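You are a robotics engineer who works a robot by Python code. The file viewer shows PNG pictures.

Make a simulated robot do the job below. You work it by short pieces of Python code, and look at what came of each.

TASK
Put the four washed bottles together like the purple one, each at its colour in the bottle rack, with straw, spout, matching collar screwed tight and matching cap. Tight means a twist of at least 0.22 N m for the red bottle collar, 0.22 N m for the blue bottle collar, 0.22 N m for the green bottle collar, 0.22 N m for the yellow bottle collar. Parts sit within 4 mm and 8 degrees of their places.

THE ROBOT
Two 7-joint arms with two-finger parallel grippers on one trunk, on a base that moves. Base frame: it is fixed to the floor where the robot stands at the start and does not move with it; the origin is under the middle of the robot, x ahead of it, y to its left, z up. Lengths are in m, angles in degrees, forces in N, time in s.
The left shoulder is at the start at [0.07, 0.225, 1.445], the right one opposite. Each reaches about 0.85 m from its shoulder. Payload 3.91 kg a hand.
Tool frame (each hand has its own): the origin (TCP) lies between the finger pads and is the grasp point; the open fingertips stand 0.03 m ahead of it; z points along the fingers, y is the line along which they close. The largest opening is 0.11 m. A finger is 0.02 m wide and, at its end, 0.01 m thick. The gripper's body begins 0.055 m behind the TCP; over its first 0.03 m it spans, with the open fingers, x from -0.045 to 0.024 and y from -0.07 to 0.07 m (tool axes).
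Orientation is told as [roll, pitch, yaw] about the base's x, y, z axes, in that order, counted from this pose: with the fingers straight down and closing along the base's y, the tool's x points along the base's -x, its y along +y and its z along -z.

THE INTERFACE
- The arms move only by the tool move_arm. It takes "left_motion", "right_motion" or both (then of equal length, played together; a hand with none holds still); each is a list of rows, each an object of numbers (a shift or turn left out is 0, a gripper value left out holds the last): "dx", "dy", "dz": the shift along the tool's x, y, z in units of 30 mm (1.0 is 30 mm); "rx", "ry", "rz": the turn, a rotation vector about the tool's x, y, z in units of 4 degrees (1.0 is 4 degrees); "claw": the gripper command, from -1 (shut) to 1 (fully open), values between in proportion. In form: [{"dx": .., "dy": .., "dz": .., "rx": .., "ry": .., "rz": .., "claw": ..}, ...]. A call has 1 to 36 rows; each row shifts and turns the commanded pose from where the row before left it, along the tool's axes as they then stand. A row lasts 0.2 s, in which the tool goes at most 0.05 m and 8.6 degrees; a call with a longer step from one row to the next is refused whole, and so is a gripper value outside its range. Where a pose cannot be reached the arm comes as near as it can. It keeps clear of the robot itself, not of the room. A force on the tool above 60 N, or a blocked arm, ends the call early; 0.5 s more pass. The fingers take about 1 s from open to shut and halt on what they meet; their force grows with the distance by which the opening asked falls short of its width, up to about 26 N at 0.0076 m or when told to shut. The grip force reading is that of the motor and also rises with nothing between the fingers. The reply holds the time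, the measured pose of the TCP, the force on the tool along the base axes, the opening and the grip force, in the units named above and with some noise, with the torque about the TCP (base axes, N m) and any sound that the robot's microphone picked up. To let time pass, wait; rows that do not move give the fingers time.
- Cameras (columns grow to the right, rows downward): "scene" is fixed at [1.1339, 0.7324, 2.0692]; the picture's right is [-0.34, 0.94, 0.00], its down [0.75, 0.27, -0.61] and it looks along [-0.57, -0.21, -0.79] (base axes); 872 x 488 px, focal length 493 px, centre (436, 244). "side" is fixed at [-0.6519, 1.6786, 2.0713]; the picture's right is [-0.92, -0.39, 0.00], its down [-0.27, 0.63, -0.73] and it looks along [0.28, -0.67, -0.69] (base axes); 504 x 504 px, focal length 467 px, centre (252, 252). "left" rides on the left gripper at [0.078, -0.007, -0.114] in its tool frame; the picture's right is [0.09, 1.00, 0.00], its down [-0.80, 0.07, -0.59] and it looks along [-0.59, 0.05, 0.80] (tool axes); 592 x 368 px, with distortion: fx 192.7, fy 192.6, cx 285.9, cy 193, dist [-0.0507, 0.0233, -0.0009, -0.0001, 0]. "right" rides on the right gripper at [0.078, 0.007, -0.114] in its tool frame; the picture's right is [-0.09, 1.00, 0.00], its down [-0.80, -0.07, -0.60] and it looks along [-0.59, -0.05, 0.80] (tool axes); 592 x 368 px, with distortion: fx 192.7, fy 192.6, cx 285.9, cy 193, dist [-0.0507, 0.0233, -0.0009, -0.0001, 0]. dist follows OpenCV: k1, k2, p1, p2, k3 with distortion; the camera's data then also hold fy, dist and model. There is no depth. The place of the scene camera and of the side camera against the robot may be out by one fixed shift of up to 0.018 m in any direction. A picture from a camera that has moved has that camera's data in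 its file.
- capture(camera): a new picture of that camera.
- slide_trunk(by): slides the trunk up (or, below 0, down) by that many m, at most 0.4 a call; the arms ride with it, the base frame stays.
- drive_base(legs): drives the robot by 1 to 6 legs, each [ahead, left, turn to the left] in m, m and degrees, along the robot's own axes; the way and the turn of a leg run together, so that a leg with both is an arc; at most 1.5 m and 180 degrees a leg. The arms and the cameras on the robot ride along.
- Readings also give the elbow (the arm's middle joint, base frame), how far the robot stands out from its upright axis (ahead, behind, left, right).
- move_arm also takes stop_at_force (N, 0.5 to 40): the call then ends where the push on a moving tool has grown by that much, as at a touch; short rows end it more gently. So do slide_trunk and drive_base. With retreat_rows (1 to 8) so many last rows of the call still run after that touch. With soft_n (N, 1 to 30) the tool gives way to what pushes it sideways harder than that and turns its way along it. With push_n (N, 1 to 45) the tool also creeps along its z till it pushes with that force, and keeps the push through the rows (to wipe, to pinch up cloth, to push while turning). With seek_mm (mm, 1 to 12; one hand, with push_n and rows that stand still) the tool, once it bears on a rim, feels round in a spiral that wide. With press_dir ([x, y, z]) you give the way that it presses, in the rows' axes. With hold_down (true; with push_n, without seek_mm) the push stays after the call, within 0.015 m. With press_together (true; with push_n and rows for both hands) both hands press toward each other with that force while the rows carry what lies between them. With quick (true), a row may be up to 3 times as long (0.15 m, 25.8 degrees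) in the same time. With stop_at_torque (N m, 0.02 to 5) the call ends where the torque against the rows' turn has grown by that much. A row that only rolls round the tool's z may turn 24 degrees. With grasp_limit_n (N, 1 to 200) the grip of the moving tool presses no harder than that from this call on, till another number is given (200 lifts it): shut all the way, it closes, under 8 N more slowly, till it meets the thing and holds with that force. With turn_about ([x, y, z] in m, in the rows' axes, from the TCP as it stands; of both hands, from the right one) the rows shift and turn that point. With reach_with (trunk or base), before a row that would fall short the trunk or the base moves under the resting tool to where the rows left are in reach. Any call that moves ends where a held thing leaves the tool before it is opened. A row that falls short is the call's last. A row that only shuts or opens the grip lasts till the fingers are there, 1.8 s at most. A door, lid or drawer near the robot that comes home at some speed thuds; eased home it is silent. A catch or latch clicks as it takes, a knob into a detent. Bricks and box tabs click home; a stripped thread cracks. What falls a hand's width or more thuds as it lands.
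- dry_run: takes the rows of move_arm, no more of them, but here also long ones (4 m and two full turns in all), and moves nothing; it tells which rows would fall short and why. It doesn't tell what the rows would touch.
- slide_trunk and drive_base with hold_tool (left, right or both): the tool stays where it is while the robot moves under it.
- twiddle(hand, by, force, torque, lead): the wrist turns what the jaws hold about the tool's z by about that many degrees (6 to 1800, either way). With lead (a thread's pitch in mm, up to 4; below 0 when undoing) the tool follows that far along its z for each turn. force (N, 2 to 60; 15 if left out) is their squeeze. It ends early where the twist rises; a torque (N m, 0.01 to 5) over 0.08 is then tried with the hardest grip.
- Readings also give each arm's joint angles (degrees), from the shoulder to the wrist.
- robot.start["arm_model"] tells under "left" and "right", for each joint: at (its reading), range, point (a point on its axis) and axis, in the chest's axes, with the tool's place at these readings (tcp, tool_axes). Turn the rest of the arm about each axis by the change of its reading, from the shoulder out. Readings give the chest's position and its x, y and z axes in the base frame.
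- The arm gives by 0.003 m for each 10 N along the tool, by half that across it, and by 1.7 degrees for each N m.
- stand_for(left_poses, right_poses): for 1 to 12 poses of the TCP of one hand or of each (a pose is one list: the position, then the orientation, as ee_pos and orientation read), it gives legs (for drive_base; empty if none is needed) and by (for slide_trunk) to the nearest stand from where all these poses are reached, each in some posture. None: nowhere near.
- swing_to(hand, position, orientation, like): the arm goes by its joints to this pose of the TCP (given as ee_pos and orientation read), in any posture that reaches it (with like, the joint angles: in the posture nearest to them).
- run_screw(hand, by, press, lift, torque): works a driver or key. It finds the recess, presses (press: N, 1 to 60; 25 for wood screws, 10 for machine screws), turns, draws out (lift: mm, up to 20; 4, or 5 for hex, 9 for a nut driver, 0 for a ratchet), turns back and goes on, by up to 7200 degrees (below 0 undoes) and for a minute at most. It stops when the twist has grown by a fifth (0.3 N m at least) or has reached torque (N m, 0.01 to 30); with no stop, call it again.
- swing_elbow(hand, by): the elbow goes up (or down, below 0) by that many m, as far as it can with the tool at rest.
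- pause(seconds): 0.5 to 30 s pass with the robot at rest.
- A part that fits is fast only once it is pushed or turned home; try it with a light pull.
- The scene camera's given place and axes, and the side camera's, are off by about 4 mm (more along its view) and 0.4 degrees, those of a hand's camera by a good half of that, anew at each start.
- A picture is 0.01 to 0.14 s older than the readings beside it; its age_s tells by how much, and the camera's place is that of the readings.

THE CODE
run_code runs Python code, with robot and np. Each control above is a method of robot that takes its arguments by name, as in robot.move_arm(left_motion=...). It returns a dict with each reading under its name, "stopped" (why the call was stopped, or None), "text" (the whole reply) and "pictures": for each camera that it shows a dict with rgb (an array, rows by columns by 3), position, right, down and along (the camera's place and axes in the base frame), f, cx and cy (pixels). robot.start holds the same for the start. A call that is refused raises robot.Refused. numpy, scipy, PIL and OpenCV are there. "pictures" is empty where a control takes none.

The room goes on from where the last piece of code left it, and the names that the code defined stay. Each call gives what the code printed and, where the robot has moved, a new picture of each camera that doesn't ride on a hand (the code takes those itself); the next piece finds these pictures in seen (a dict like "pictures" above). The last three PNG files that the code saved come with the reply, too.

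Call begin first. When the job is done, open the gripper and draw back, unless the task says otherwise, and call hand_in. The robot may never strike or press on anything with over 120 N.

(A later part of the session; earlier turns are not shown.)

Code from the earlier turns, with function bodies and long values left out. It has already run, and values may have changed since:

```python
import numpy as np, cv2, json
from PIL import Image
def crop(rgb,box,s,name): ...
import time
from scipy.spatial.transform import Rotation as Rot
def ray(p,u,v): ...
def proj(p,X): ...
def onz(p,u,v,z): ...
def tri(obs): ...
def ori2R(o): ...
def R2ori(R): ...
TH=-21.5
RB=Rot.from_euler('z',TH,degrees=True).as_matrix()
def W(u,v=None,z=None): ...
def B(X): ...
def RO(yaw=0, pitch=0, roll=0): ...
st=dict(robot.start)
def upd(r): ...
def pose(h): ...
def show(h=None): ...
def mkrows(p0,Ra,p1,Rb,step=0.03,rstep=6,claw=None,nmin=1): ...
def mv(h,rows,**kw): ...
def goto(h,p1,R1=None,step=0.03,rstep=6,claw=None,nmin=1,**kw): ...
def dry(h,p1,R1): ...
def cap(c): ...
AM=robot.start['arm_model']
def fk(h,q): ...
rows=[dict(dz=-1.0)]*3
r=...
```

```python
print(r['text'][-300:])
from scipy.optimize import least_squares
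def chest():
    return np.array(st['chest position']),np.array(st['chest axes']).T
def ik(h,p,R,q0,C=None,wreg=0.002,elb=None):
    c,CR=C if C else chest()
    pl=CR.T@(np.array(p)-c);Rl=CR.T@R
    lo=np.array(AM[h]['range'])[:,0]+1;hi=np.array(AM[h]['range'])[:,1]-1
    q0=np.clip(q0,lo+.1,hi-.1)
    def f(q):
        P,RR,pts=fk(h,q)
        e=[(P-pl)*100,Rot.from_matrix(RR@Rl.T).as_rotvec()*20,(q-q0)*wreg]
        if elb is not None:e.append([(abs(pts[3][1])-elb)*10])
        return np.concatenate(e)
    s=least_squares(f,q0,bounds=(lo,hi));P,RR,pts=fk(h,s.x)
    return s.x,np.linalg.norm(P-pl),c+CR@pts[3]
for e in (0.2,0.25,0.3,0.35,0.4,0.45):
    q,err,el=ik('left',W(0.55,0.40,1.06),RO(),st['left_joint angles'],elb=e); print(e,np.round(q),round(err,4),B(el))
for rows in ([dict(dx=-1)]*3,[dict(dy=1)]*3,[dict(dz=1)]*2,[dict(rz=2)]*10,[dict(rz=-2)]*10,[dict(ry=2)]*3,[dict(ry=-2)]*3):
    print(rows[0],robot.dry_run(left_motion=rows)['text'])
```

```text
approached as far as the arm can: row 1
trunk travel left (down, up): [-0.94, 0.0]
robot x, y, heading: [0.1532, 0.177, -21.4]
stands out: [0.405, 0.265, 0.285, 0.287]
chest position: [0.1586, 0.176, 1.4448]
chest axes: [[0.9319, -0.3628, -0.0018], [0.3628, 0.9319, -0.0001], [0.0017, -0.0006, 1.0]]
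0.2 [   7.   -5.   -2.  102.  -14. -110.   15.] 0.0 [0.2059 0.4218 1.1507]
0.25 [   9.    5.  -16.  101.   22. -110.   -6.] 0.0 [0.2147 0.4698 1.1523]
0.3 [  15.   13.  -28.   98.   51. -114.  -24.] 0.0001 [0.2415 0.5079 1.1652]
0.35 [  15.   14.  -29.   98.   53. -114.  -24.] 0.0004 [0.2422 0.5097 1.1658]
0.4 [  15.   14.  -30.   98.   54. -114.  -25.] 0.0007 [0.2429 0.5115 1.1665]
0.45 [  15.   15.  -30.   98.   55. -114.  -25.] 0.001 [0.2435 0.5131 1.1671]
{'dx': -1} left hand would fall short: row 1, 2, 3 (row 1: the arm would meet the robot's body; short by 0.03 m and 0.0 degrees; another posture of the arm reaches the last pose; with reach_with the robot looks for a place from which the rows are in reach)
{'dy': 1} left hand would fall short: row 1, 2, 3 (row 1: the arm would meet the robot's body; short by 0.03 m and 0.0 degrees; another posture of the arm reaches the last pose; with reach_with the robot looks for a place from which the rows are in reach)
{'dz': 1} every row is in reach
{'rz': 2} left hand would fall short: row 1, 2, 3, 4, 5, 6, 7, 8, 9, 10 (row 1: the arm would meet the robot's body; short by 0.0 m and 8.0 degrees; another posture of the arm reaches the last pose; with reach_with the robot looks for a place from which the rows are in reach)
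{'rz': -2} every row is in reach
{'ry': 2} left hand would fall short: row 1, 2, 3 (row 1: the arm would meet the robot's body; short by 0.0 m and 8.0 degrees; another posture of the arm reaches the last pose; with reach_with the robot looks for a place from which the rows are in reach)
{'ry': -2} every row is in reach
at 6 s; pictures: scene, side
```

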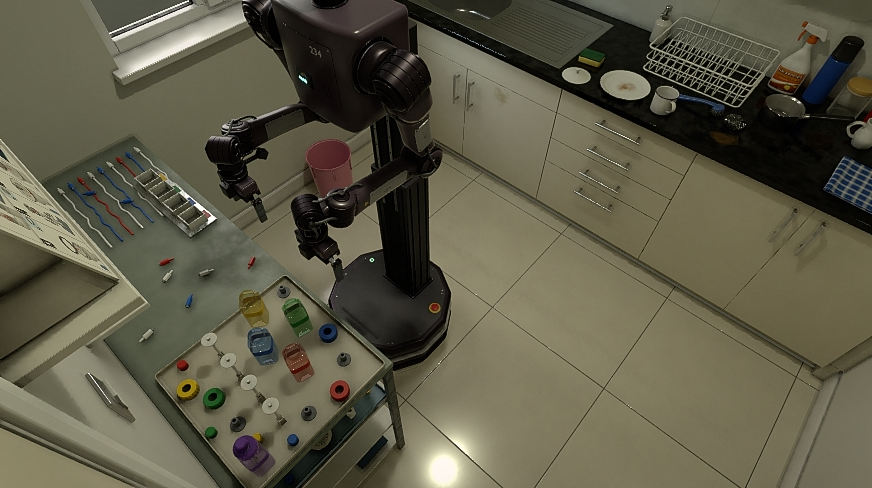

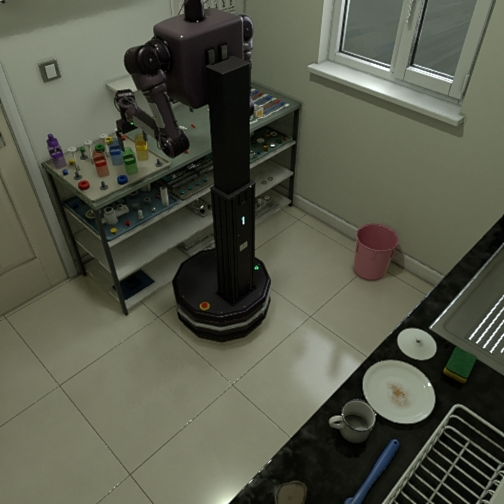

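```python
def drypath(h,wps):
    p0,Ra=pose(h);rows=[]
    for p1,R1 in wps:
        rows+=mkrows(p0,Ra,np.array(p1,float),R1,0.06,15);p0,Ra=np.array(p1,float),R1
    return len(rows),robot.dry_run(**{h+'_motion':rows})['text']
print(drypath('left',[(W(0.416,0.386,1.018),RO(30)),(W(0.25,0.56,0.99),RO(60))]))
print(drypath('left',[(W(0.416,0.386,1.018),RO(30)),(W(0.25,0.56,0.99),RO(90))]))
print(drypath('right',[(W(0.434,0.10,1.048),RO(0,-20)),(W(0.6,0.10,1.05),RO(0,-20))]))
print(drypath('right',[(W(0.434,0.10,1.048),RO(90)),(W(0.6,0.10,1.08),RO(90))]))
print(drypath('right',[(W(0.434,0.10,1.048),RO(-90)),(W(0.6,0.10,1.08),RO(-90))]))
```

```text
(7, "left hand would fall short: row 5 (row 5: the arm would meet the robot's body; short by 0.023 m and 3.0 degrees; another posture of the arm reaches the last pose; with reach_with the robot looks for a place from which the rows are in reach)")
(7, "left hand would fall short: row 5 (row 5: the arm would meet the robot's body; short by 0.018 m and 5.0 degrees; another posture of the arm reaches the last pose; with reach_with the robot looks for a place from which the rows are in reach)")
(5, 'every row is in reach')
(9, "right hand would fall short: row 1, 2, 3, 4, 5, 6, 7, 8, 9 (row 1: the arm would meet the robot's body; short by 0.0 m and 14.0 degrees; another posture of the arm reaches the last pose; with reach_with the robot looks for a place from which the rows are in reach)")
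(10, 'every row is in reach')
at 6 s; pictures: scene, side
```

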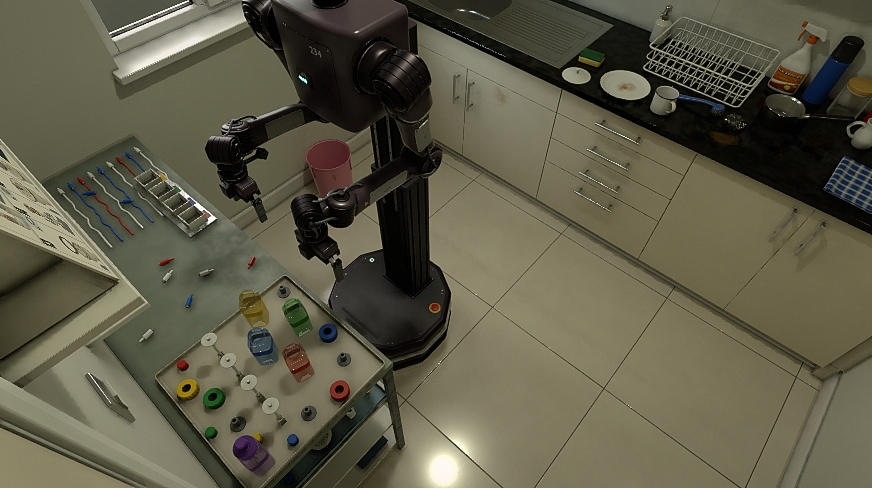

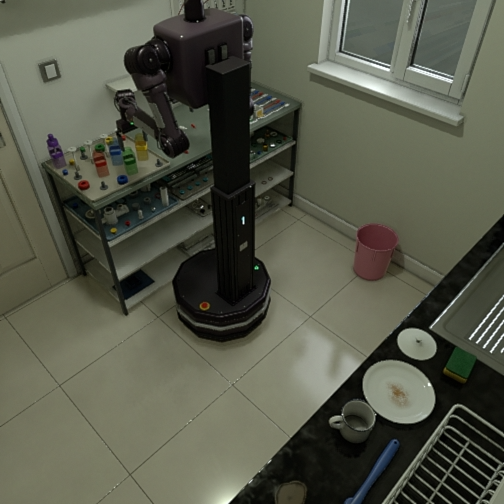

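```python
def path(h,wps,step=0.035,rstep=7,check=True,**kw):
    p0,Ra=pose(h);rows=[]
    for p1,R1 in wps:
        if R1 is None:R1=Ra
        rows+=mkrows(p0,Ra,np.array(p1,float),R1,step,rstep);p0,Ra=np.array(p1,float),R1
    if check:
        t=robot.dry_run(**{h+'_motion':rows[:36]})['text']
        if 'every row' not in t: raise Exception(t)
    for i in range(0,len(rows),36):
        r=mv(h,rows[i:i+36],**kw)
        if r['stopped']:break
    p,R=pose(h);e=np.linalg.norm(p-p0);a=np.degrees(Rot.from_matrix(R.T@Ra).magnitude())
    if e>0.003 or a>1.5: print('off target by',round(e,4),round(a,1))
    return r
def drive(u,v,hd=0,**kw):
    x,y,h=st['robot x, y, heading'];d=W(u,v,0)[:2]-np.array([x,y]);a=np.radians(h)
    dh=TH+hd-h
    legs=[[float(d[0]*np.cos(a)+d[1]*np.sin(a)),float(-d[0]*np.sin(a)+d[1]*np.cos(a)),0.]]
    if abs(dh)>0.7: legs.append([0,0,float(dh)])
    r=upd(robot.drive_base(legs=legs,**kw))
    if r['stopped']: print('STOP',r['stopped'])
    return r
path('left',[(W(0.416,0.386,1.018),RO(90)),(W(0.22,0.58,0.98),RO(150))]);show('left')
path('right',[(W(0.434,0.10,1.048),RO(0,-20)),(W(0.55,0.05,1.07),RO(0,-20))]);show('right')
drive(0.10,0.58);show()
V={}
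def snap(name,c='right',fn='a.png',box=None,s=2.4,gain=1.0):
    p=cap(c);V[name]=p;view(name,fn,box,s,gain);return p
def view(name,fn='a.png',box=None,s=2.4,gain=1.0):
    p=V[name];rgb=np.clip(p['rgb'].astype(float)*gain,0,255).astype(np.uint8)
    crop(rgb,box or (0,0,592,250),s,fn)
snap('s1')
```

```text
Traceback (most recent call last):
  File "code10", line 24, in <module>
    path('left',[(W(0.416,0.386,1.018),RO(90)),(W(0.22,0.58,0.98),RO(150))]);show('left')
    ~~~~^^^^^^^^^^^^^^^^^^^^^^^^^^^^^^^^^^^^^^^^^^^^^^^^^^^^^^^^^^^^^^^^^^^^
  File "code10", line 9, in path
    if 'every row' not in t: raise Exception(t)
                             ^^^^^^^^^^^^^^^^^^
Exception: left hand would fall short: row 19, 22 (row 19: the arm would meet the robot's body; short by 0.02 m and 4.0 degrees; another posture of the arm reaches the last pose; with reach_with the robot looks for a place from which the rows are in reach)
at 6 s; pictures: scene, side
```

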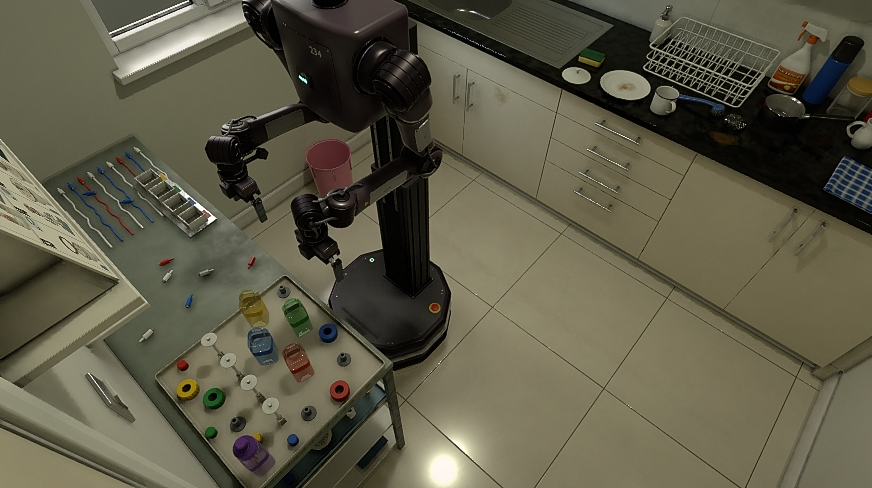

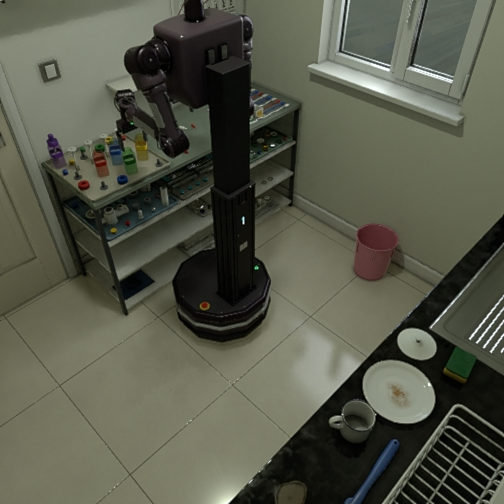

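```python
def drive(u,v,hd=0,**kw):
    x,y,h=st['robot x, y, heading'];d=W(u,v,0)[:2]-np.array([x,y]);a=np.radians(h)
    dh=TH+hd-h
    legs=[[float(d[0]*np.cos(a)+d[1]*np.sin(a)),float(-d[0]*np.sin(a)+d[1]*np.cos(a)),0.]]
    if abs(dh)>0.7: legs.append([0,0,float(dh)])
    r=upd(robot.drive_base(legs=legs,**kw))
    if r['stopped']: print('STOP',r['stopped'])
    return r
V={}
def snap(name,c='right',fn='a.png',box=None,s=2.4,gain=1.0):
    p=cap(c);V[name]=p;view(name,fn,box,s,gain);return p
def view(name,fn='a.png',box=None,s=2.4,gain=1.0):
    p=V[name];rgb=np.clip(p['rgb'].astype(float)*gain,0,255).astype(np.uint8)
    crop(rgb,box or (0,0,592,250),s,fn)
for tgt in [(0.25,0.70,0.98),(0.22,0.72,0.98),(0.28,0.66,0.97)]:
    n,t=drypath('left',[(W(0.416,0.386,1.018),RO(90)),(W(0.416,0.62,1.0),RO(120)),(W(*tgt),RO(150))]);print(tgt,t)
    if 'every row' in t:
        path('left',[(W(0.416,0.386,1.018),RO(90)),(W(0.416,0.62,1.0),RO(120)),(W(*tgt),RO(150))]);break
show('left');print(B(st['left_elbow']))
path('right',[(W(0.434,0.10,1.048),RO(0,-20)),(W(0.55,0.05,1.07),RO(0,-20))]);show('right')
drive(0.10,0.58);show()
snap('s1')
```

```text
(0.25, 0.7, 0.98) left hand would fall short: row 13 (row 13: the arm would meet the robot's body; short by 0.045 m and 7.0 degrees; another posture of the arm reaches the last pose; with reach_with the robot looks for a place from which the rows are in reach)
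(0.22, 0.72, 0.98) left hand would fall short: row 12 (row 12: the arm would meet the robot's body; short by 0.008 m and 1.0 degrees; another posture of the arm reaches the last pose; with reach_with the robot looks for a place from which the rows are in reach)
(0.28, 0.66, 0.97) left hand would fall short: row 12 (row 12: the arm would meet the robot's body; short by 0.023 m and 5.0 degrees; another posture of the arm reaches the last pose; with reach_with the robot looks for a place from which the rows are in reach)
left B [0.4162 0.3861 1.0184] ori [0.  0.1 0.2] F [-0.7, -0.2, 0.2] T [0.02, 0.01, -0.01] w 0.11 gf 0.0 q [-20.0, -5.2, -2.6, 121.0, -27.5, -102.6, 27.6]
  t 6.3 base [0.0777 0.2208] 0.1 chest z 1.4448 stopped None
[0.0629 0.4209 1.1565]
right B [0.5519 0.0491 1.069 ] ori [  0.2 -20.    0.1] F [-0.4, 0.9, -0.2] T [-0.02, -0.02, -0.02] w 0.11 gf 0.0 q [-3.3, 0.0, -1.5, 114.1, -33.6, -90.8, 35.1]
  t 8.8 base [0.0777 0.2208] 0.1 chest z 1.4448 stopped None
left B [0.4396 0.7433 1.0196] ori [ 0.2  0.  -0.1] F [-0.1, 0.2, 1.3] T [0.01, -0.03, -0.01] w 0.11 gf 0.1 q [-20.0, -5.2, -2.6, 121.1, -27.5, -102.6, 27.6]
right B [0.5739 0.4058 1.068 ] ori [  0.2 -20.1  -0.3] F [0.8, -0.1, -0.3] T [-0.01, -0.01, -0.01] w 0.11 gf 0.1 q [-3.3, 0.1, -1.5, 114.0, -33.6, -90.8, 35.2]
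  t 11.4 base [0.1054 0.5787] -0.3 chest z 1.4456 stopped None
at 11 s; pictures: scene, side, a.png
```

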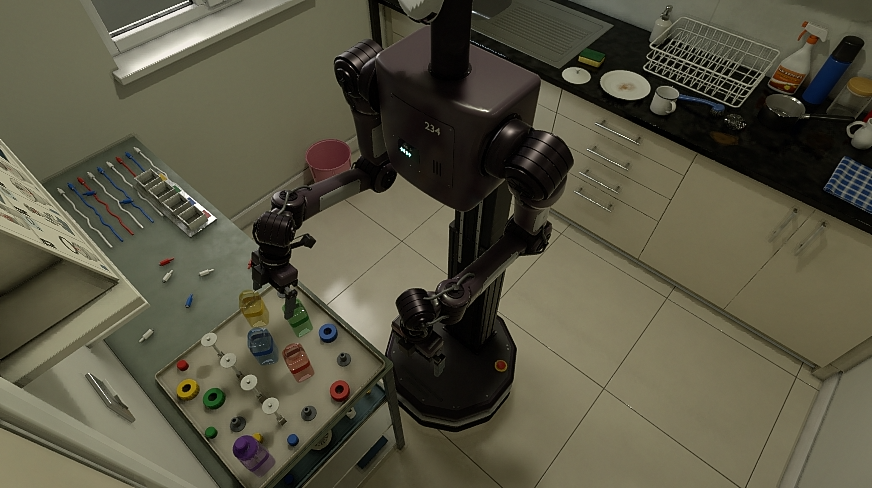

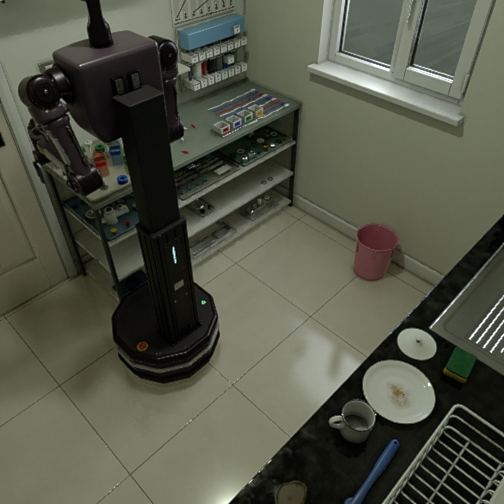

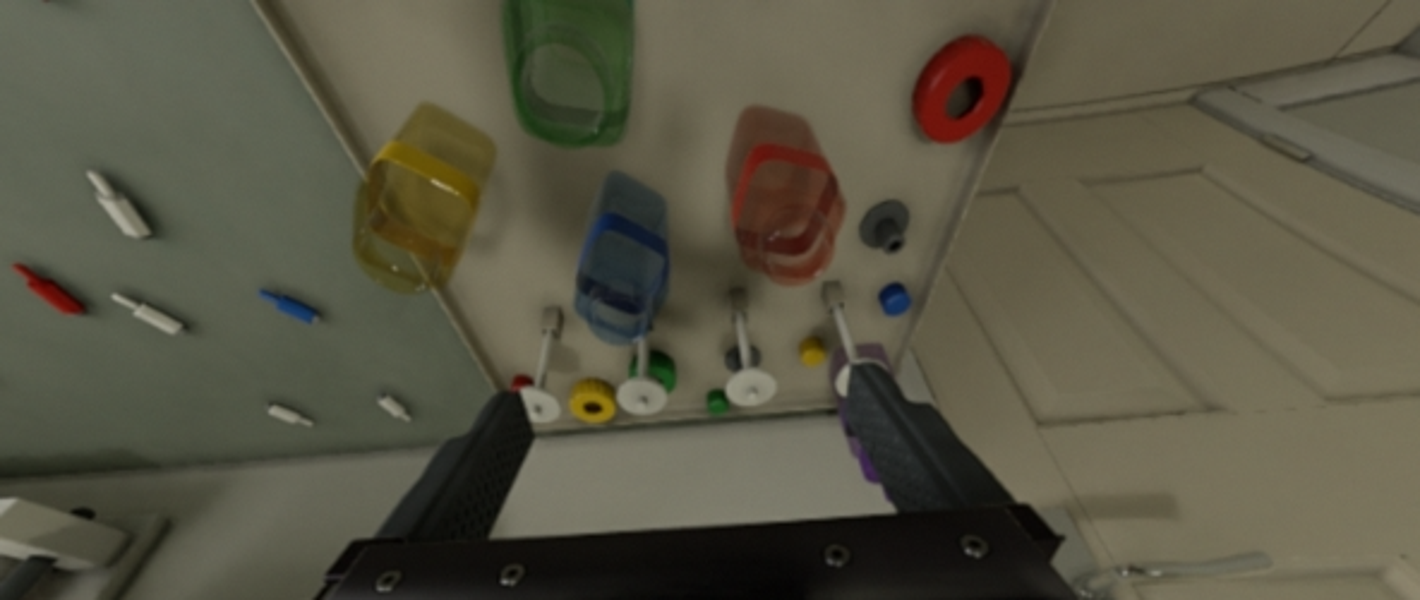

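```python
c,CR=chest()
for q in ([-45,15,0,110,0,-65,-60],[-50,15,0,115,0,-70,-60],[-50,18,10,120,0,-80,-60]):
    P,R,pts=fk('left',q);print(q,P,np.round(R2ori(R)),pts[3])
q=[-50,18,10,120,0,-80,-60]
P,R,pts=fk('left',q)
Pw=c+CR@P;Rw=CR@R
r=upd(robot.swing_to(hand='left',position=Pw.tolist(),orientation=R2ori(Rw).tolist(),like=q));show('left');print(st['stands out'])
```

```text
[-45, 15, 0, 110, 0, -65, -60] [ 0.1962  0.3105 -0.578 ] [  5.  10. -70.] [-0.1231  0.3026 -0.2191]
[-50, 15, 0, 115, 0, -70, -60] [ 0.1606  0.3028 -0.5606] [ -0.  11. -71.] [-0.1415  0.3026 -0.2017]
[-50, 18, 10, 120, 0, -80, -60] [ 0.1749  0.3891 -0.5064] [  2.  21. -65.] [-0.1374  0.321  -0.1979]
left B [0.2797 0.9687 0.9387] ori [  1.6  21.3 -65.4] F [-0.6, -0.5, -0.5] T [0.01, 0.01, 0.0] w 0.11 gf 0.2 q [-50.2, 18.5, 11.2, 120.4, -7.0, -80.2, -53.5]
  t 14.6 base [0.1054 0.579 ] -0.2 chest z 1.4447 stopped None
[0.494, 0.265, 0.433, 0.279]
at 15 s; pictures: scene, side
```

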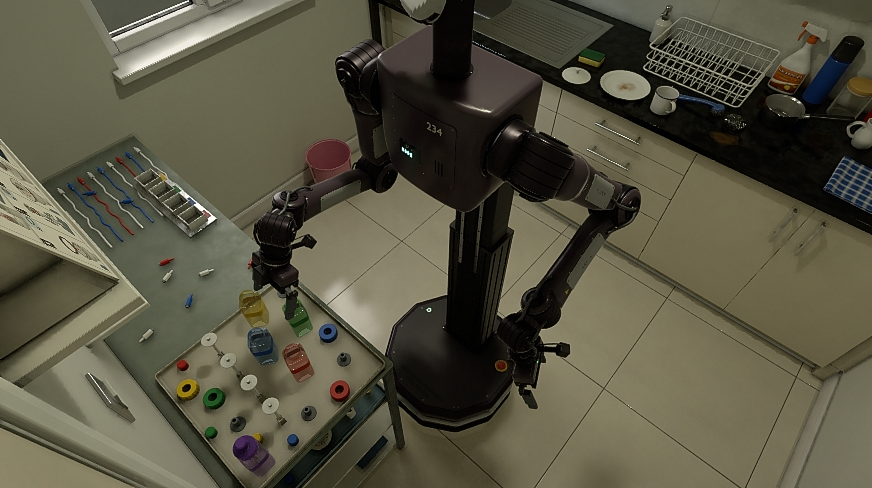

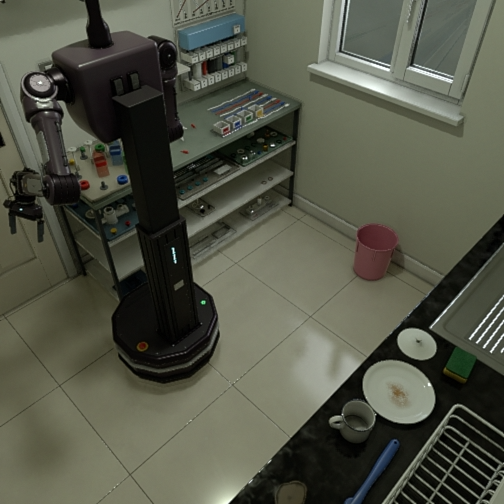

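```python
def look(name,tgt,fn='a.png',half=0.08,N=800,gain=1.0,ret=False):
    # upright undistorted virtual view aimed at bench point tgt
    p=V[name] if isinstance(name,str) else name
    T=W(tgt);d=T-p['position'];L=np.linalg.norm(d);d/=L
    r=np.cross(d,[0,0,1.]);r/=np.linalg.norm(r);dn=np.cross(d,r)
    g=(np.arange(N)-N/2)/(N/2)*half
    X=T+g[None,:,None]*r+g[:,None,None]*dn
    uv=proj(p,X.reshape(-1,3)).reshape(N,N,2).astype(np.float32)
    im=cv2.remap(np.clip(p['rgb']*gain,0,255).astype(np.uint8),uv[...,0],uv[...,1],cv2.INTER_CUBIC)
    if ret:return im
    Image.fromarray(im).save(fn)
def ortho(name,c,z,half=0.05,N=700,fn='a.png',grid=0.01,gain=1.0,circ=(),ret=False,marks=()):
    # top view at height z: up = +u, left = +v
    p=V[name] if isinstance(name,str) else name
    g=(np.arange(N)-N/2)/(N/2)*half
    U,Vv=np.meshgrid(c[0]-g,c[1]-g,indexing='ij')
    X=np.stack([U,Vv,np.full_like(U,z)],-1).reshape(-1,3)@RB.T
    uv=proj(p,X).reshape(N,N,2).astype(np.float32)
    bad=((X-p['position'])@p['along']<0.3*np.linalg.norm(X-p['position'],axis=1)).reshape(N,N);uv[bad]=-10
    im=cv2.remap(np.clip(p['rgb']*gain,0,255).astype(np.uint8),uv[...,0],uv[...,1],cv2.INTER_CUBIC)
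    k=N/2/half
    if grid:
        o=im.copy()
        for a in np.arange(np.ceil((c[0]-half)/grid),(c[0]+half)/grid)*grid:
            y=int(round(N/2-(a-c[0])*k));cv2.line(o,(0,y),(N,y),(0,255,255),1);cv2.putText(im,'%.0f'%(a*1000),(2,y-2),0,0.4,(255,255,0),1)
        for a in np.arange(np.ceil((c[1]-half)/grid),(c[1]+half)/grid)*grid:
            x=int(round(N/2-(a-c[1])*k));cv2.line(o,(x,0),(x,N),(0,255,255),1);cv2.putText(im,'%.0f'%(a*1000),(x+2,12),0,0.4,(255,255,0),1)
        im=cv2.addWeighted(im,0.8,o,0.2,0)
    for (cu,cv_,rr) in circ:
        for a in np.linspace(0,2*np.pi,36,endpoint=False):
            cv2.circle(im,(int(round(N/2-(cv_+rr*np.cos(a)-c[1])*k)),int(round(N/2-(cu+rr*np.sin(a)-c[0])*k))),1,(255,0,255),-1)
    if ret:return im
    Image.fromarray(im).save(fn)
def sheet(ims,fn='a.png',cols=None):
    cols=cols or len(ims);rows=[]
    for i in range(0,len(ims),cols):
        r=list(ims[i:i+cols])
        while len(r)<cols:r.append(np.zeros_like(ims[0]))
        rows.append(np.hstack(r))
    Image.fromarray(np.vstack(rows)).save(fn)
path('right',[(W(0.62,0.56,1.05),RO(0,-30)),(W(0.70,0.575,0.99),RO(0,-45))]);show('right')
snap('s2');look('s2',(0.80,0.56,0.87),'b.png',half=0.13,gain=1.3)
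```

```text
right B [0.699  0.5748 0.9914] ori [ -0.3 -44.9   0.4] F [-0.2, 0.9, -0.1] T [-0.04, 0.01, 0.01] w 0.11 gf 0.1 q [36.4, 15.7, -71.0, 75.3, 5.9, -57.6, 66.5]
  t 17.4 base [0.1054 0.579 ] -0.2 chest z 1.4449 stopped None
at 17 s; pictures: scene, side, a.png, b.png
```

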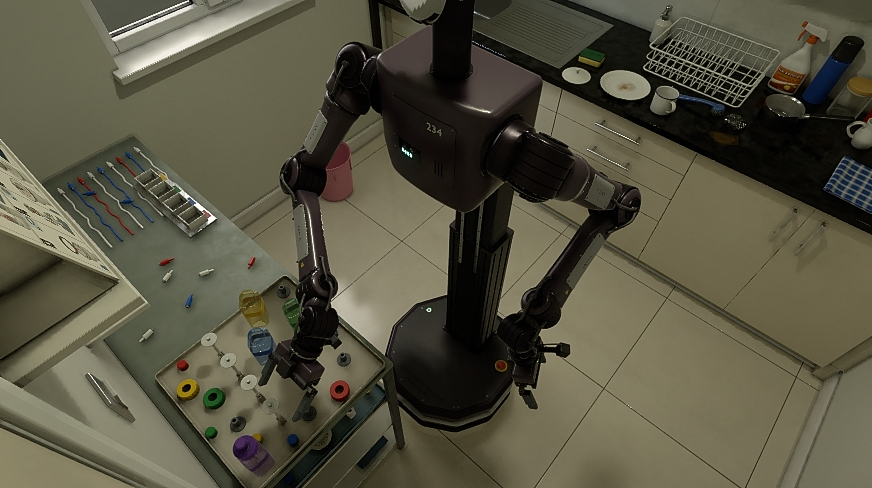

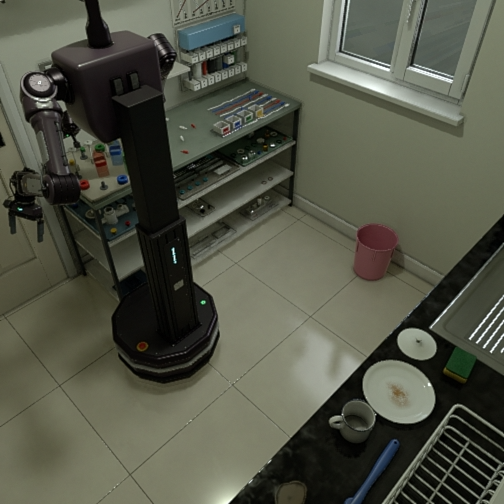

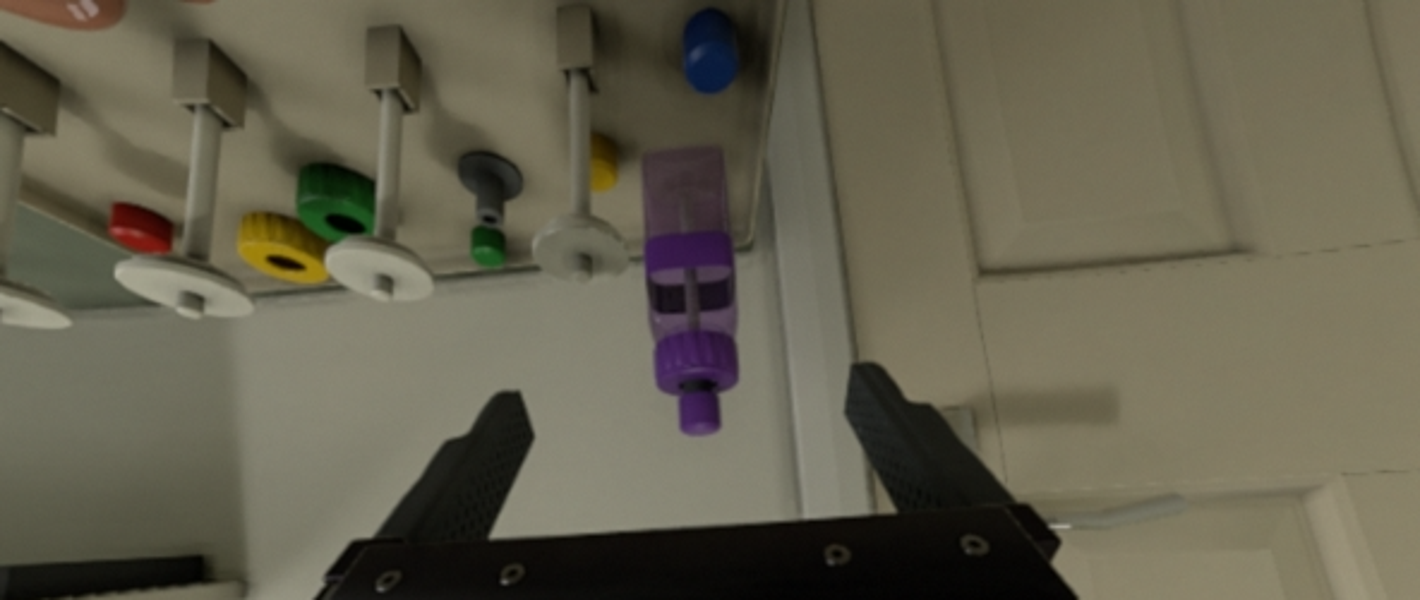

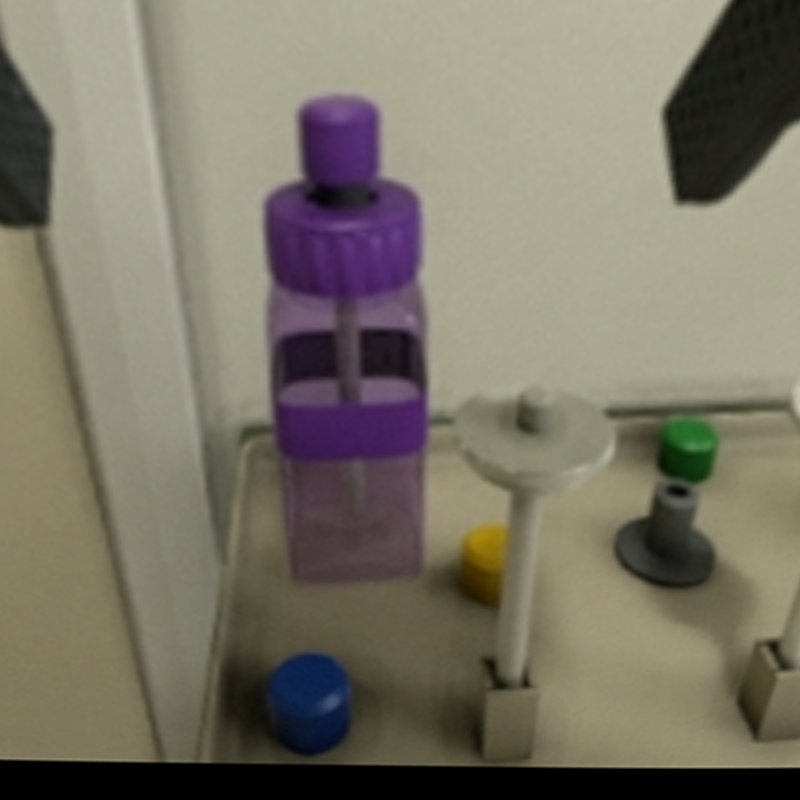

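```python
def rec(name):
    r=upd(robot.pause(seconds=0.5))
    p=cap('right');p['tcp'],p['R']=pose('right');p['base']=st['robot x, y, heading'];p['w']=st['right_grip_width'];V[name]=p;return p
path('right',[(W(0.62,0.56,1.02),RO(0,-20)),(W(0.60,0.57,0.98),RO(0))]);show('right');rec('c0')
for i,yaw in enumerate((-45,-90)):
    try:
        path('right',[(W(0.60,0.57,0.98),RO(yaw))]);show('right');rec('c%d'%yaw)
    except Exception as e: print(e)
for yaw in (0,45,90,135):
    try:
        path('right',[(W(0.60,0.57,0.98),RO(yaw))]);show('right');rec('cb%d'%yaw)
    except Exception as e: print(e)
for k,p in V.items():
    if 'tcp' in p: print(k,p['R'].T@(p['position']-p['tcp']),p['R'].T@p['along'],p['R'].T@p['right'],p['base'])
sheet([V[k]['rgb'][:240] for k in V if k[0]=='c'],cols=2)
```

```text
right B [0.6005 0.5693 0.9785] ori [ 0.  -0.2 -0.1] F [-0.5, 0.4, 0.2] T [0.0, 0.0, 0.0] w 0.11 gf 0.0 q [22.9, -8.6, -15.8, 67.0, -56.6, -91.8, 74.5]
  t 19.7 base [0.1054 0.579 ] -0.3 chest z 1.4447 stopped None
right B [0.6012 0.5693 0.98  ] ori [ -0.2   0.2 -45.1] F [0.2, -0.1, 0.1] T [0.03, 0.03, 0.02] w 0.11 gf 0.0 q [24.3, -9.3, -14.5, 65.2, -61.4, -92.4, 123.5]
  t 22.0 base [0.1054 0.579 ] -0.2 chest z 1.4449 stopped None
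right B [0.5989 0.5686 0.9806] ori [  0.2   0.1 -90.1] F [-0.7, 0.0, 0.0] T [0.04, -0.01, 0.0] w 0.11 gf 0.2 q [23.8, -9.0, -14.8, 66.1, -61.8, -92.2, 168.9]
  t 24.2 base [0.1054 0.579 ] -0.2 chest z 1.4437 stopped None
right B [0.6003 0.57   0.9816] ori [-0.   0.1 -0. ] F [-0.4, -0.4, 0.3] T [-0.03, 0.0, 0.0] w 0.11 gf 0.1 q [27.2, -8.6, -15.6, 61.7, -71.0, -90.3, 88.8]
  t 27.7 base [0.1054 0.579 ] -0.2 chest z 1.4451 stopped None
right B [0.5995 0.572  0.9787] ori [-0.2  0.  44.9] F [-0.4, -0.5, -0.3] T [-0.01, 0.01, -0.01] w 0.11 gf 0.0 q [27.5, -8.1, -17.0, 61.5, -70.7, -89.2, 44.4]
  t 30.0 base [0.1054 0.579 ] -0.2 chest z 1.4451 stopped None
right B [0.6002 0.5701 0.982 ] ori [ 0.1  0.  90.1] F [0.1, -0.7, 0.6] T [0.01, 0.02, -0.01] w 0.11 gf 0.1 q [27.3, -8.6, -15.3, 61.6, -71.7, -90.4, -1.0]
  t 32.4 base [0.1054 0.579 ] -0.2 chest z 1.4446 stopped None
right B [0.6001 0.569  0.978 ] ori [ -0.2  -0.3 135.2] F [-0.5, -0.6, 0.2] T [-0.02, 0.0, 0.01] w 0.11 gf 0.0 q [26.3, -8.1, -15.6, 62.8, -69.3, -89.7, -48.4]
  t 34.7 base [0.1054 0.579 ] -0.2 chest z 1.4448 stopped None
c0 [ 0.0767  0.0055 -0.1134] [-0.591  -0.054   0.8049] [-0.088   0.996   0.0022] [0.3102, 0.5001, -21.7]
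c-45 [ 0.076   0.0055 -0.1145] [-0.5911 -0.0516  0.805 ] [-0.089   0.996  -0.0014] [0.3103, 0.5001, -21.7]
c-90 [ 0.0782  0.0076 -0.1135] [-0.5913 -0.0533  0.8047] [-0.0904  0.996  -0.0004] [0.3103, 0.5001, -21.7]
cb0 [ 0.0779  0.0082 -0.1126] [-0.5924 -0.0537  0.8039] [-0.0898  0.9959  0.0004] [0.3103, 0.5001, -21.7]
cb45 [ 0.0783  0.0061 -0.1141] [-0.5921 -0.0534  0.8041] [-0.0876  0.9962  0.0016] [0.3103, 0.5001, -21.7]
cb90 [ 0.0794  0.0066 -0.1127] [-0.5919 -0.0537  0.8042] [-0.0888  0.9961  0.0011] [0.3103, 0.5001, -21.7]
cb135 [ 0.0774  0.008  -0.1138] [-0.5926 -0.053   0.8037] [-0.0884  0.9961  0.0007] [0.3103, 0.5001, -21.7]
at 35 s; pictures: scene, side, a.png
```

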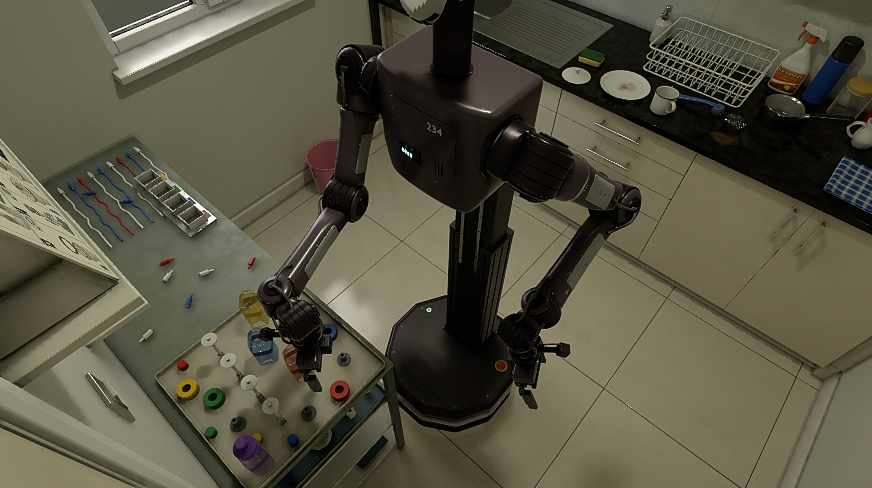

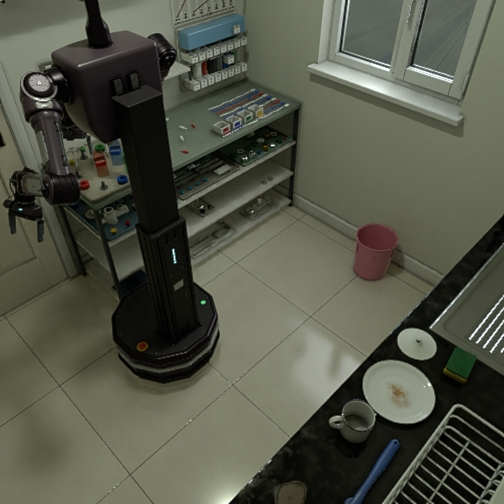

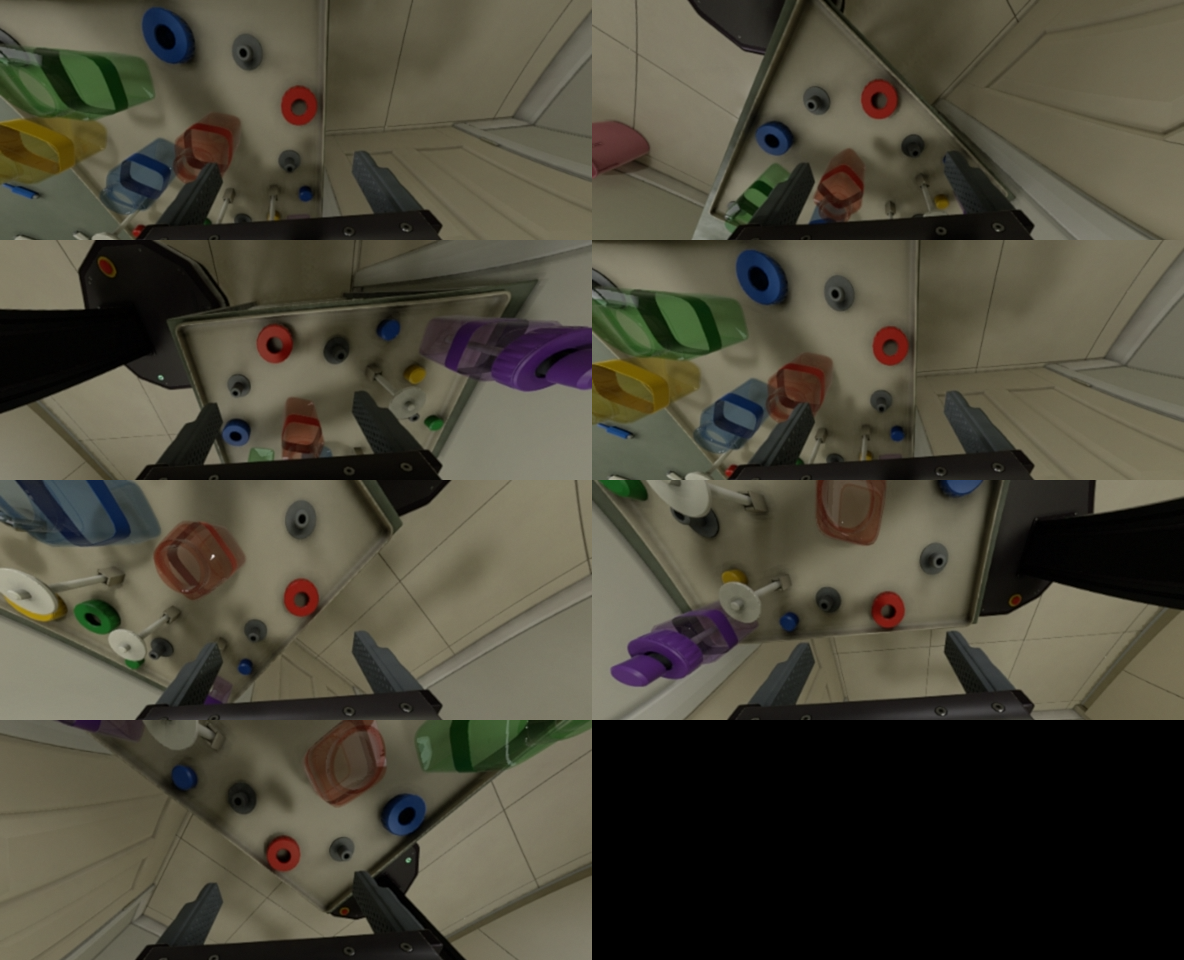

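```python
t0=time.time()
A=[];C=[];Q=[];O=[]
for i in range(10):
    upd(robot.pause(seconds=0.5));p=cap('right');p2=cap('right')
    A.append(B(st['right_ee_pos']));C.append(B(p['position']));Q.append(st['right_joint angles']);O.append(st['right_orientation'])
    print(A[-1],C[-1],B(p2['position']),st['right_orientation'],st['time_s'],st['chest position'])
print(np.std(A,0),np.std(C,0),np.std(Q,0),np.std(O,0),time.time()-t0)
```

```text
[0.6002 0.5688 0.979 ] [0.6491 0.5077 1.0925] [0.6491 0.5077 1.0925] [-0.3, -0.2, 113.5] 35.7 [0.3129, 0.5054, 1.4448]
[0.6002 0.5688 0.979 ] [0.6491 0.5077 1.0925] [0.6491 0.5077 1.0925] [-0.3, -0.2, 113.5] 36.2 [0.3128, 0.5054, 1.4448]
[0.6002 0.5688 0.979 ] [0.6491 0.5076 1.0925] [0.6491 0.5076 1.0925] [-0.3, -0.2, 113.5] 36.7 [0.3128, 0.5054, 1.4448]
[0.6002 0.5688 0.979 ] [0.6491 0.5076 1.0925] [0.6491 0.5076 1.0925] [-0.3, -0.2, 113.5] 37.2 [0.3128, 0.5054, 1.4448]
[0.6002 0.5688 0.979 ] [0.6491 0.5076 1.0925] [0.6491 0.5076 1.0925] [-0.3, -0.2, 113.5] 37.7 [0.3128, 0.5054, 1.4448]
[0.6002 0.5688 0.979 ] [0.6491 0.5076 1.0925] [0.6491 0.5076 1.0925] [-0.3, -0.2, 113.5] 38.2 [0.3128, 0.5054, 1.4448]
[0.6002 0.5688 0.979 ] [0.6491 0.5076 1.0925] [0.6491 0.5076 1.0925] [-0.3, -0.2, 113.5] 38.7 [0.3128, 0.5054, 1.4448]
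[0.6002 0.5688 0.979 ] [0.6491 0.5076 1.0925] [0.6491 0.5076 1.0925] [-0.3, -0.2, 113.5] 39.2 [0.3128, 0.5054, 1.4448]
[0.6002 0.5688 0.979 ] [0.6491 0.5076 1.0925] [0.6491 0.5076 1.0925] [-0.3, -0.2, 113.5] 39.8 [0.3128, 0.5054, 1.4448]
[0.6002 0.5688 0.979 ] [0.6491 0.5076 1.0925] [0.6491 0.5076 1.0925] [-0.3, -0.2, 113.5] 40.3 [0.3128, 0.5054, 1.4448]
[0. 0. 0.] [0. 0. 0.] [0.   0.   0.   0.03 0.   0.   0.  ] [0. 0. 0.] 20.25897789001465
at 40 s; pictures: scene, side
```

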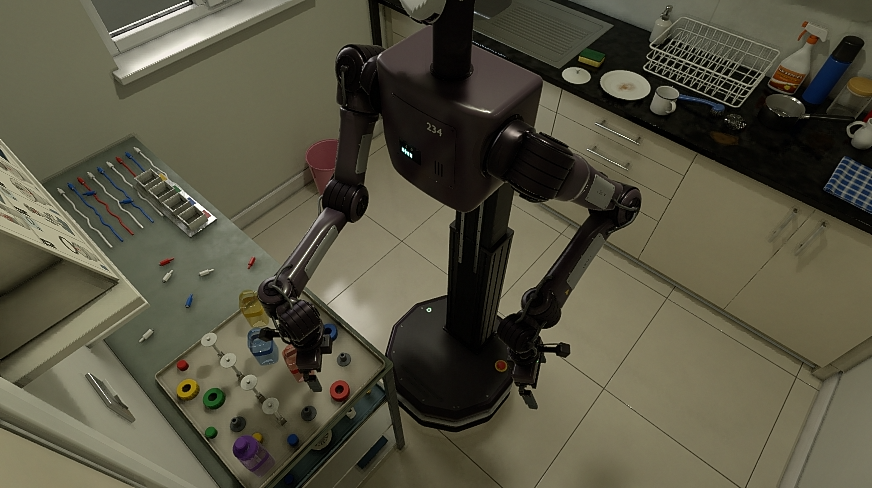

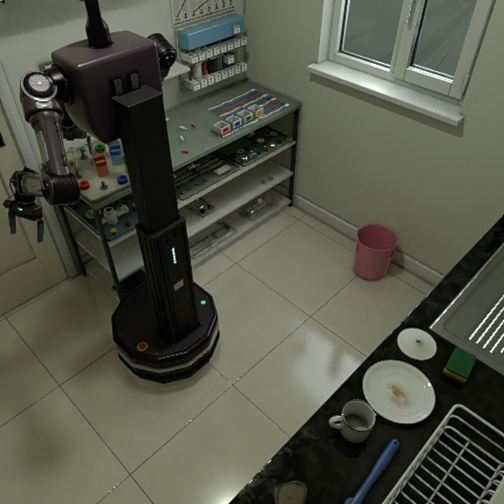

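```python
ks=[k for k in V if 'tcp' in V[k]]
def camR(p): 
    M=np.stack([p['right'],p['down'],p['along']],1);U,_,Vt=np.linalg.svd(M);return U@Vt
Rct=Rot.from_matrix([V[k]['R'].T@camR(V[k]) for k in ks]).mean().as_matrix()
tct=np.mean([V[k]['R'].T@(V[k]['position']-V[k]['tcp']) for k in ks],0)
print(Rct,tct)
tct=np.array([0.078,0.007,-0.114])
for k in ks:
    p=V[k];R=camR(p)@Rct.T;print(k,B(p['position']-R@tct),R2ori(RB.T@R),'| read',B(p['tcp']),R2ori(RB.T@p['R']))
for i in range(6):
    r=mv('right',[dict(dx=0.0)]);p=r['pictures'].get('right') or cap('right');R=camR(p)@Rct.T
    print(list(r['pictures']),B(p['position']-R@tct),R2ori(RB.T@R),'| read',B(st['right_ee_pos']),st['right_orientation'],st['right_joint angles'])
```

```text
[[-0.0888 -0.8012 -0.5918]
 [ 0.996  -0.0711 -0.0533]
 [ 0.0006 -0.5942  0.8043]] [ 0.0777  0.0068 -0.1135]
c0 [0.6013 0.5681 0.9775] [-0.086  -0.2422 -0.0534] | read [0.6001 0.5697 0.9782] [ 0.  -0.3 -0.1]
c-45 [0.6017 0.5673 0.9807] [ -0.0783   0.249  -45.0077] | read [0.6012 0.5695 0.9803] [ -0.2   0.2 -45. ]
c-90 [0.5994 0.5688 0.9799] [  0.1616   0.126  -89.887 ] | read [0.5988 0.5685 0.9805] [  0.1   0.1 -89.8]
cb0 [0.6006 0.5708 0.9802] [ 0.004   0.053  -0.1528] | read [0.6004 0.5697 0.9816] [ 0.   0.1 -0.1]
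cb45 [0.5999 0.5713 0.979 ] [-0.1594 -0.0214 44.8718] | read [0.5994 0.5721 0.9789] [-0.1  0.  44.8]
cb90 [0.6009 0.5694 0.9808] [ 0.0673 -0.0089 89.9999] | read [0.6005 0.5708 0.9821] [ 0.1  0.  90. ]
cb135 [0.5989 0.5685 0.9788] [ -0.3097  -0.255  135.0293] | read [0.6001 0.5687 0.9789] [ -0.3  -0.2 135. ]
[] [0.599  0.5685 0.9789] [ -0.3164  -0.2624 135.016 ] | read [0.6002 0.5688 0.979 ] [-0.3, -0.2, 113.5] [26.2, -8.2, -15.5, 63.0, -69.4, -89.9, -48.2]
[] [0.599  0.5685 0.9789] [ -0.3157  -0.2608 135.0153] | read [0.6002 0.5688 0.979 ] [-0.3, -0.2, 113.5] [26.2, -8.2, -15.5, 63.0, -69.4, -89.9, -48.2]
[] [0.599  0.5685 0.9789] [ -0.3164  -0.2624 135.016 ] | read [0.6002 0.5688 0.979 ] [-0.3, -0.2, 113.5] [26.2, -8.2, -15.5, 63.0, -69.4, -89.9, -48.2]
[] [0.599  0.5685 0.9789] [ -0.3164  -0.2624 135.016 ] | read [0.6002 0.5688 0.979 ] [-0.3, -0.2, 113.5] [26.2, -8.2, -15.5, 63.0, -69.4, -89.9, -48.2]
[] [0.599  0.5685 0.9789] [ -0.3157  -0.2608 135.0153] | read [0.6002 0.5688 0.979 ] [-0.3, -0.2, 113.5] [26.2, -8.2, -15.5, 63.0, -69.4, -89.9, -48.2]
[] [0.599  0.5685 0.9789] [ -0.3179  -0.2617 135.0182] | read [0.6002 0.5688 0.979 ] [-0.3, -0.2, 113.5] [26.2, -8.2, -15.5, 63.0, -69.4, -89.9, -48.2]
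at 42 s; pictures: scene, side
```

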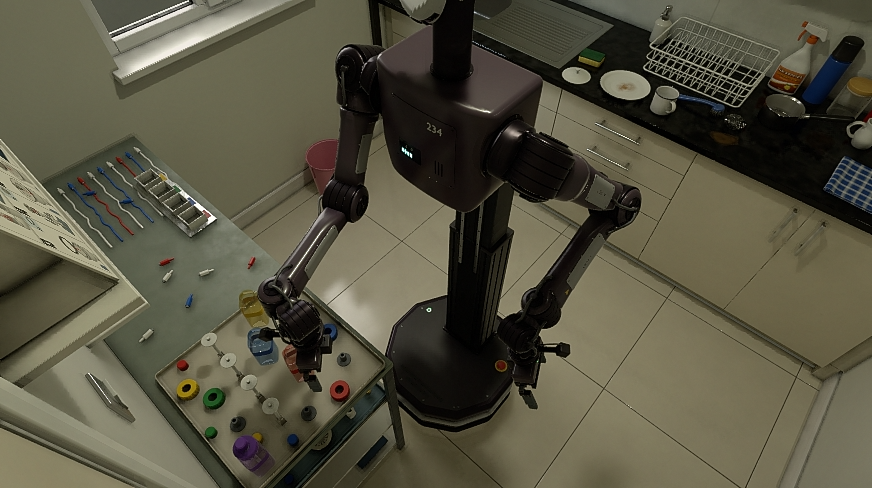

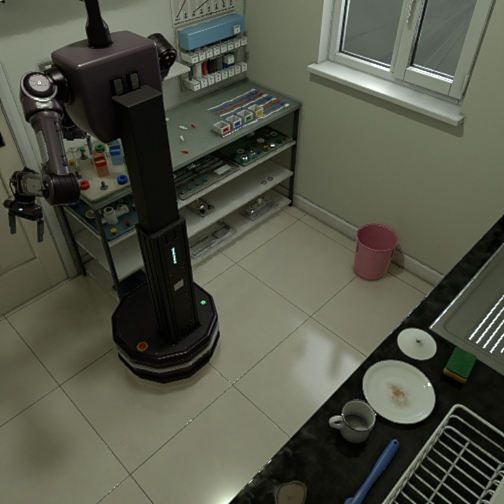

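```python
ims=[]
for k in ('c0','c-90','cb90','cb135'):
    ims.append(ortho(k,(0.592,0.589),0.82,half=0.04,N=360,ret=True,gain=1.3))
for k in ('c0','c-90','cb90','cb135'):
    ims.append(ortho(k,(0.523,0.527),0.828,half=0.04,N=360,ret=True,gain=1.3))
for k in ('c0','cb45','cb90','cb135'):
    ims.append(ortho(k,(0.62,0.48),0.925,half=0.05,N=360,ret=True,gain=1.3))
sheet(ims,cols=4)
```

```text
at 42 s; pictures: a.png
```

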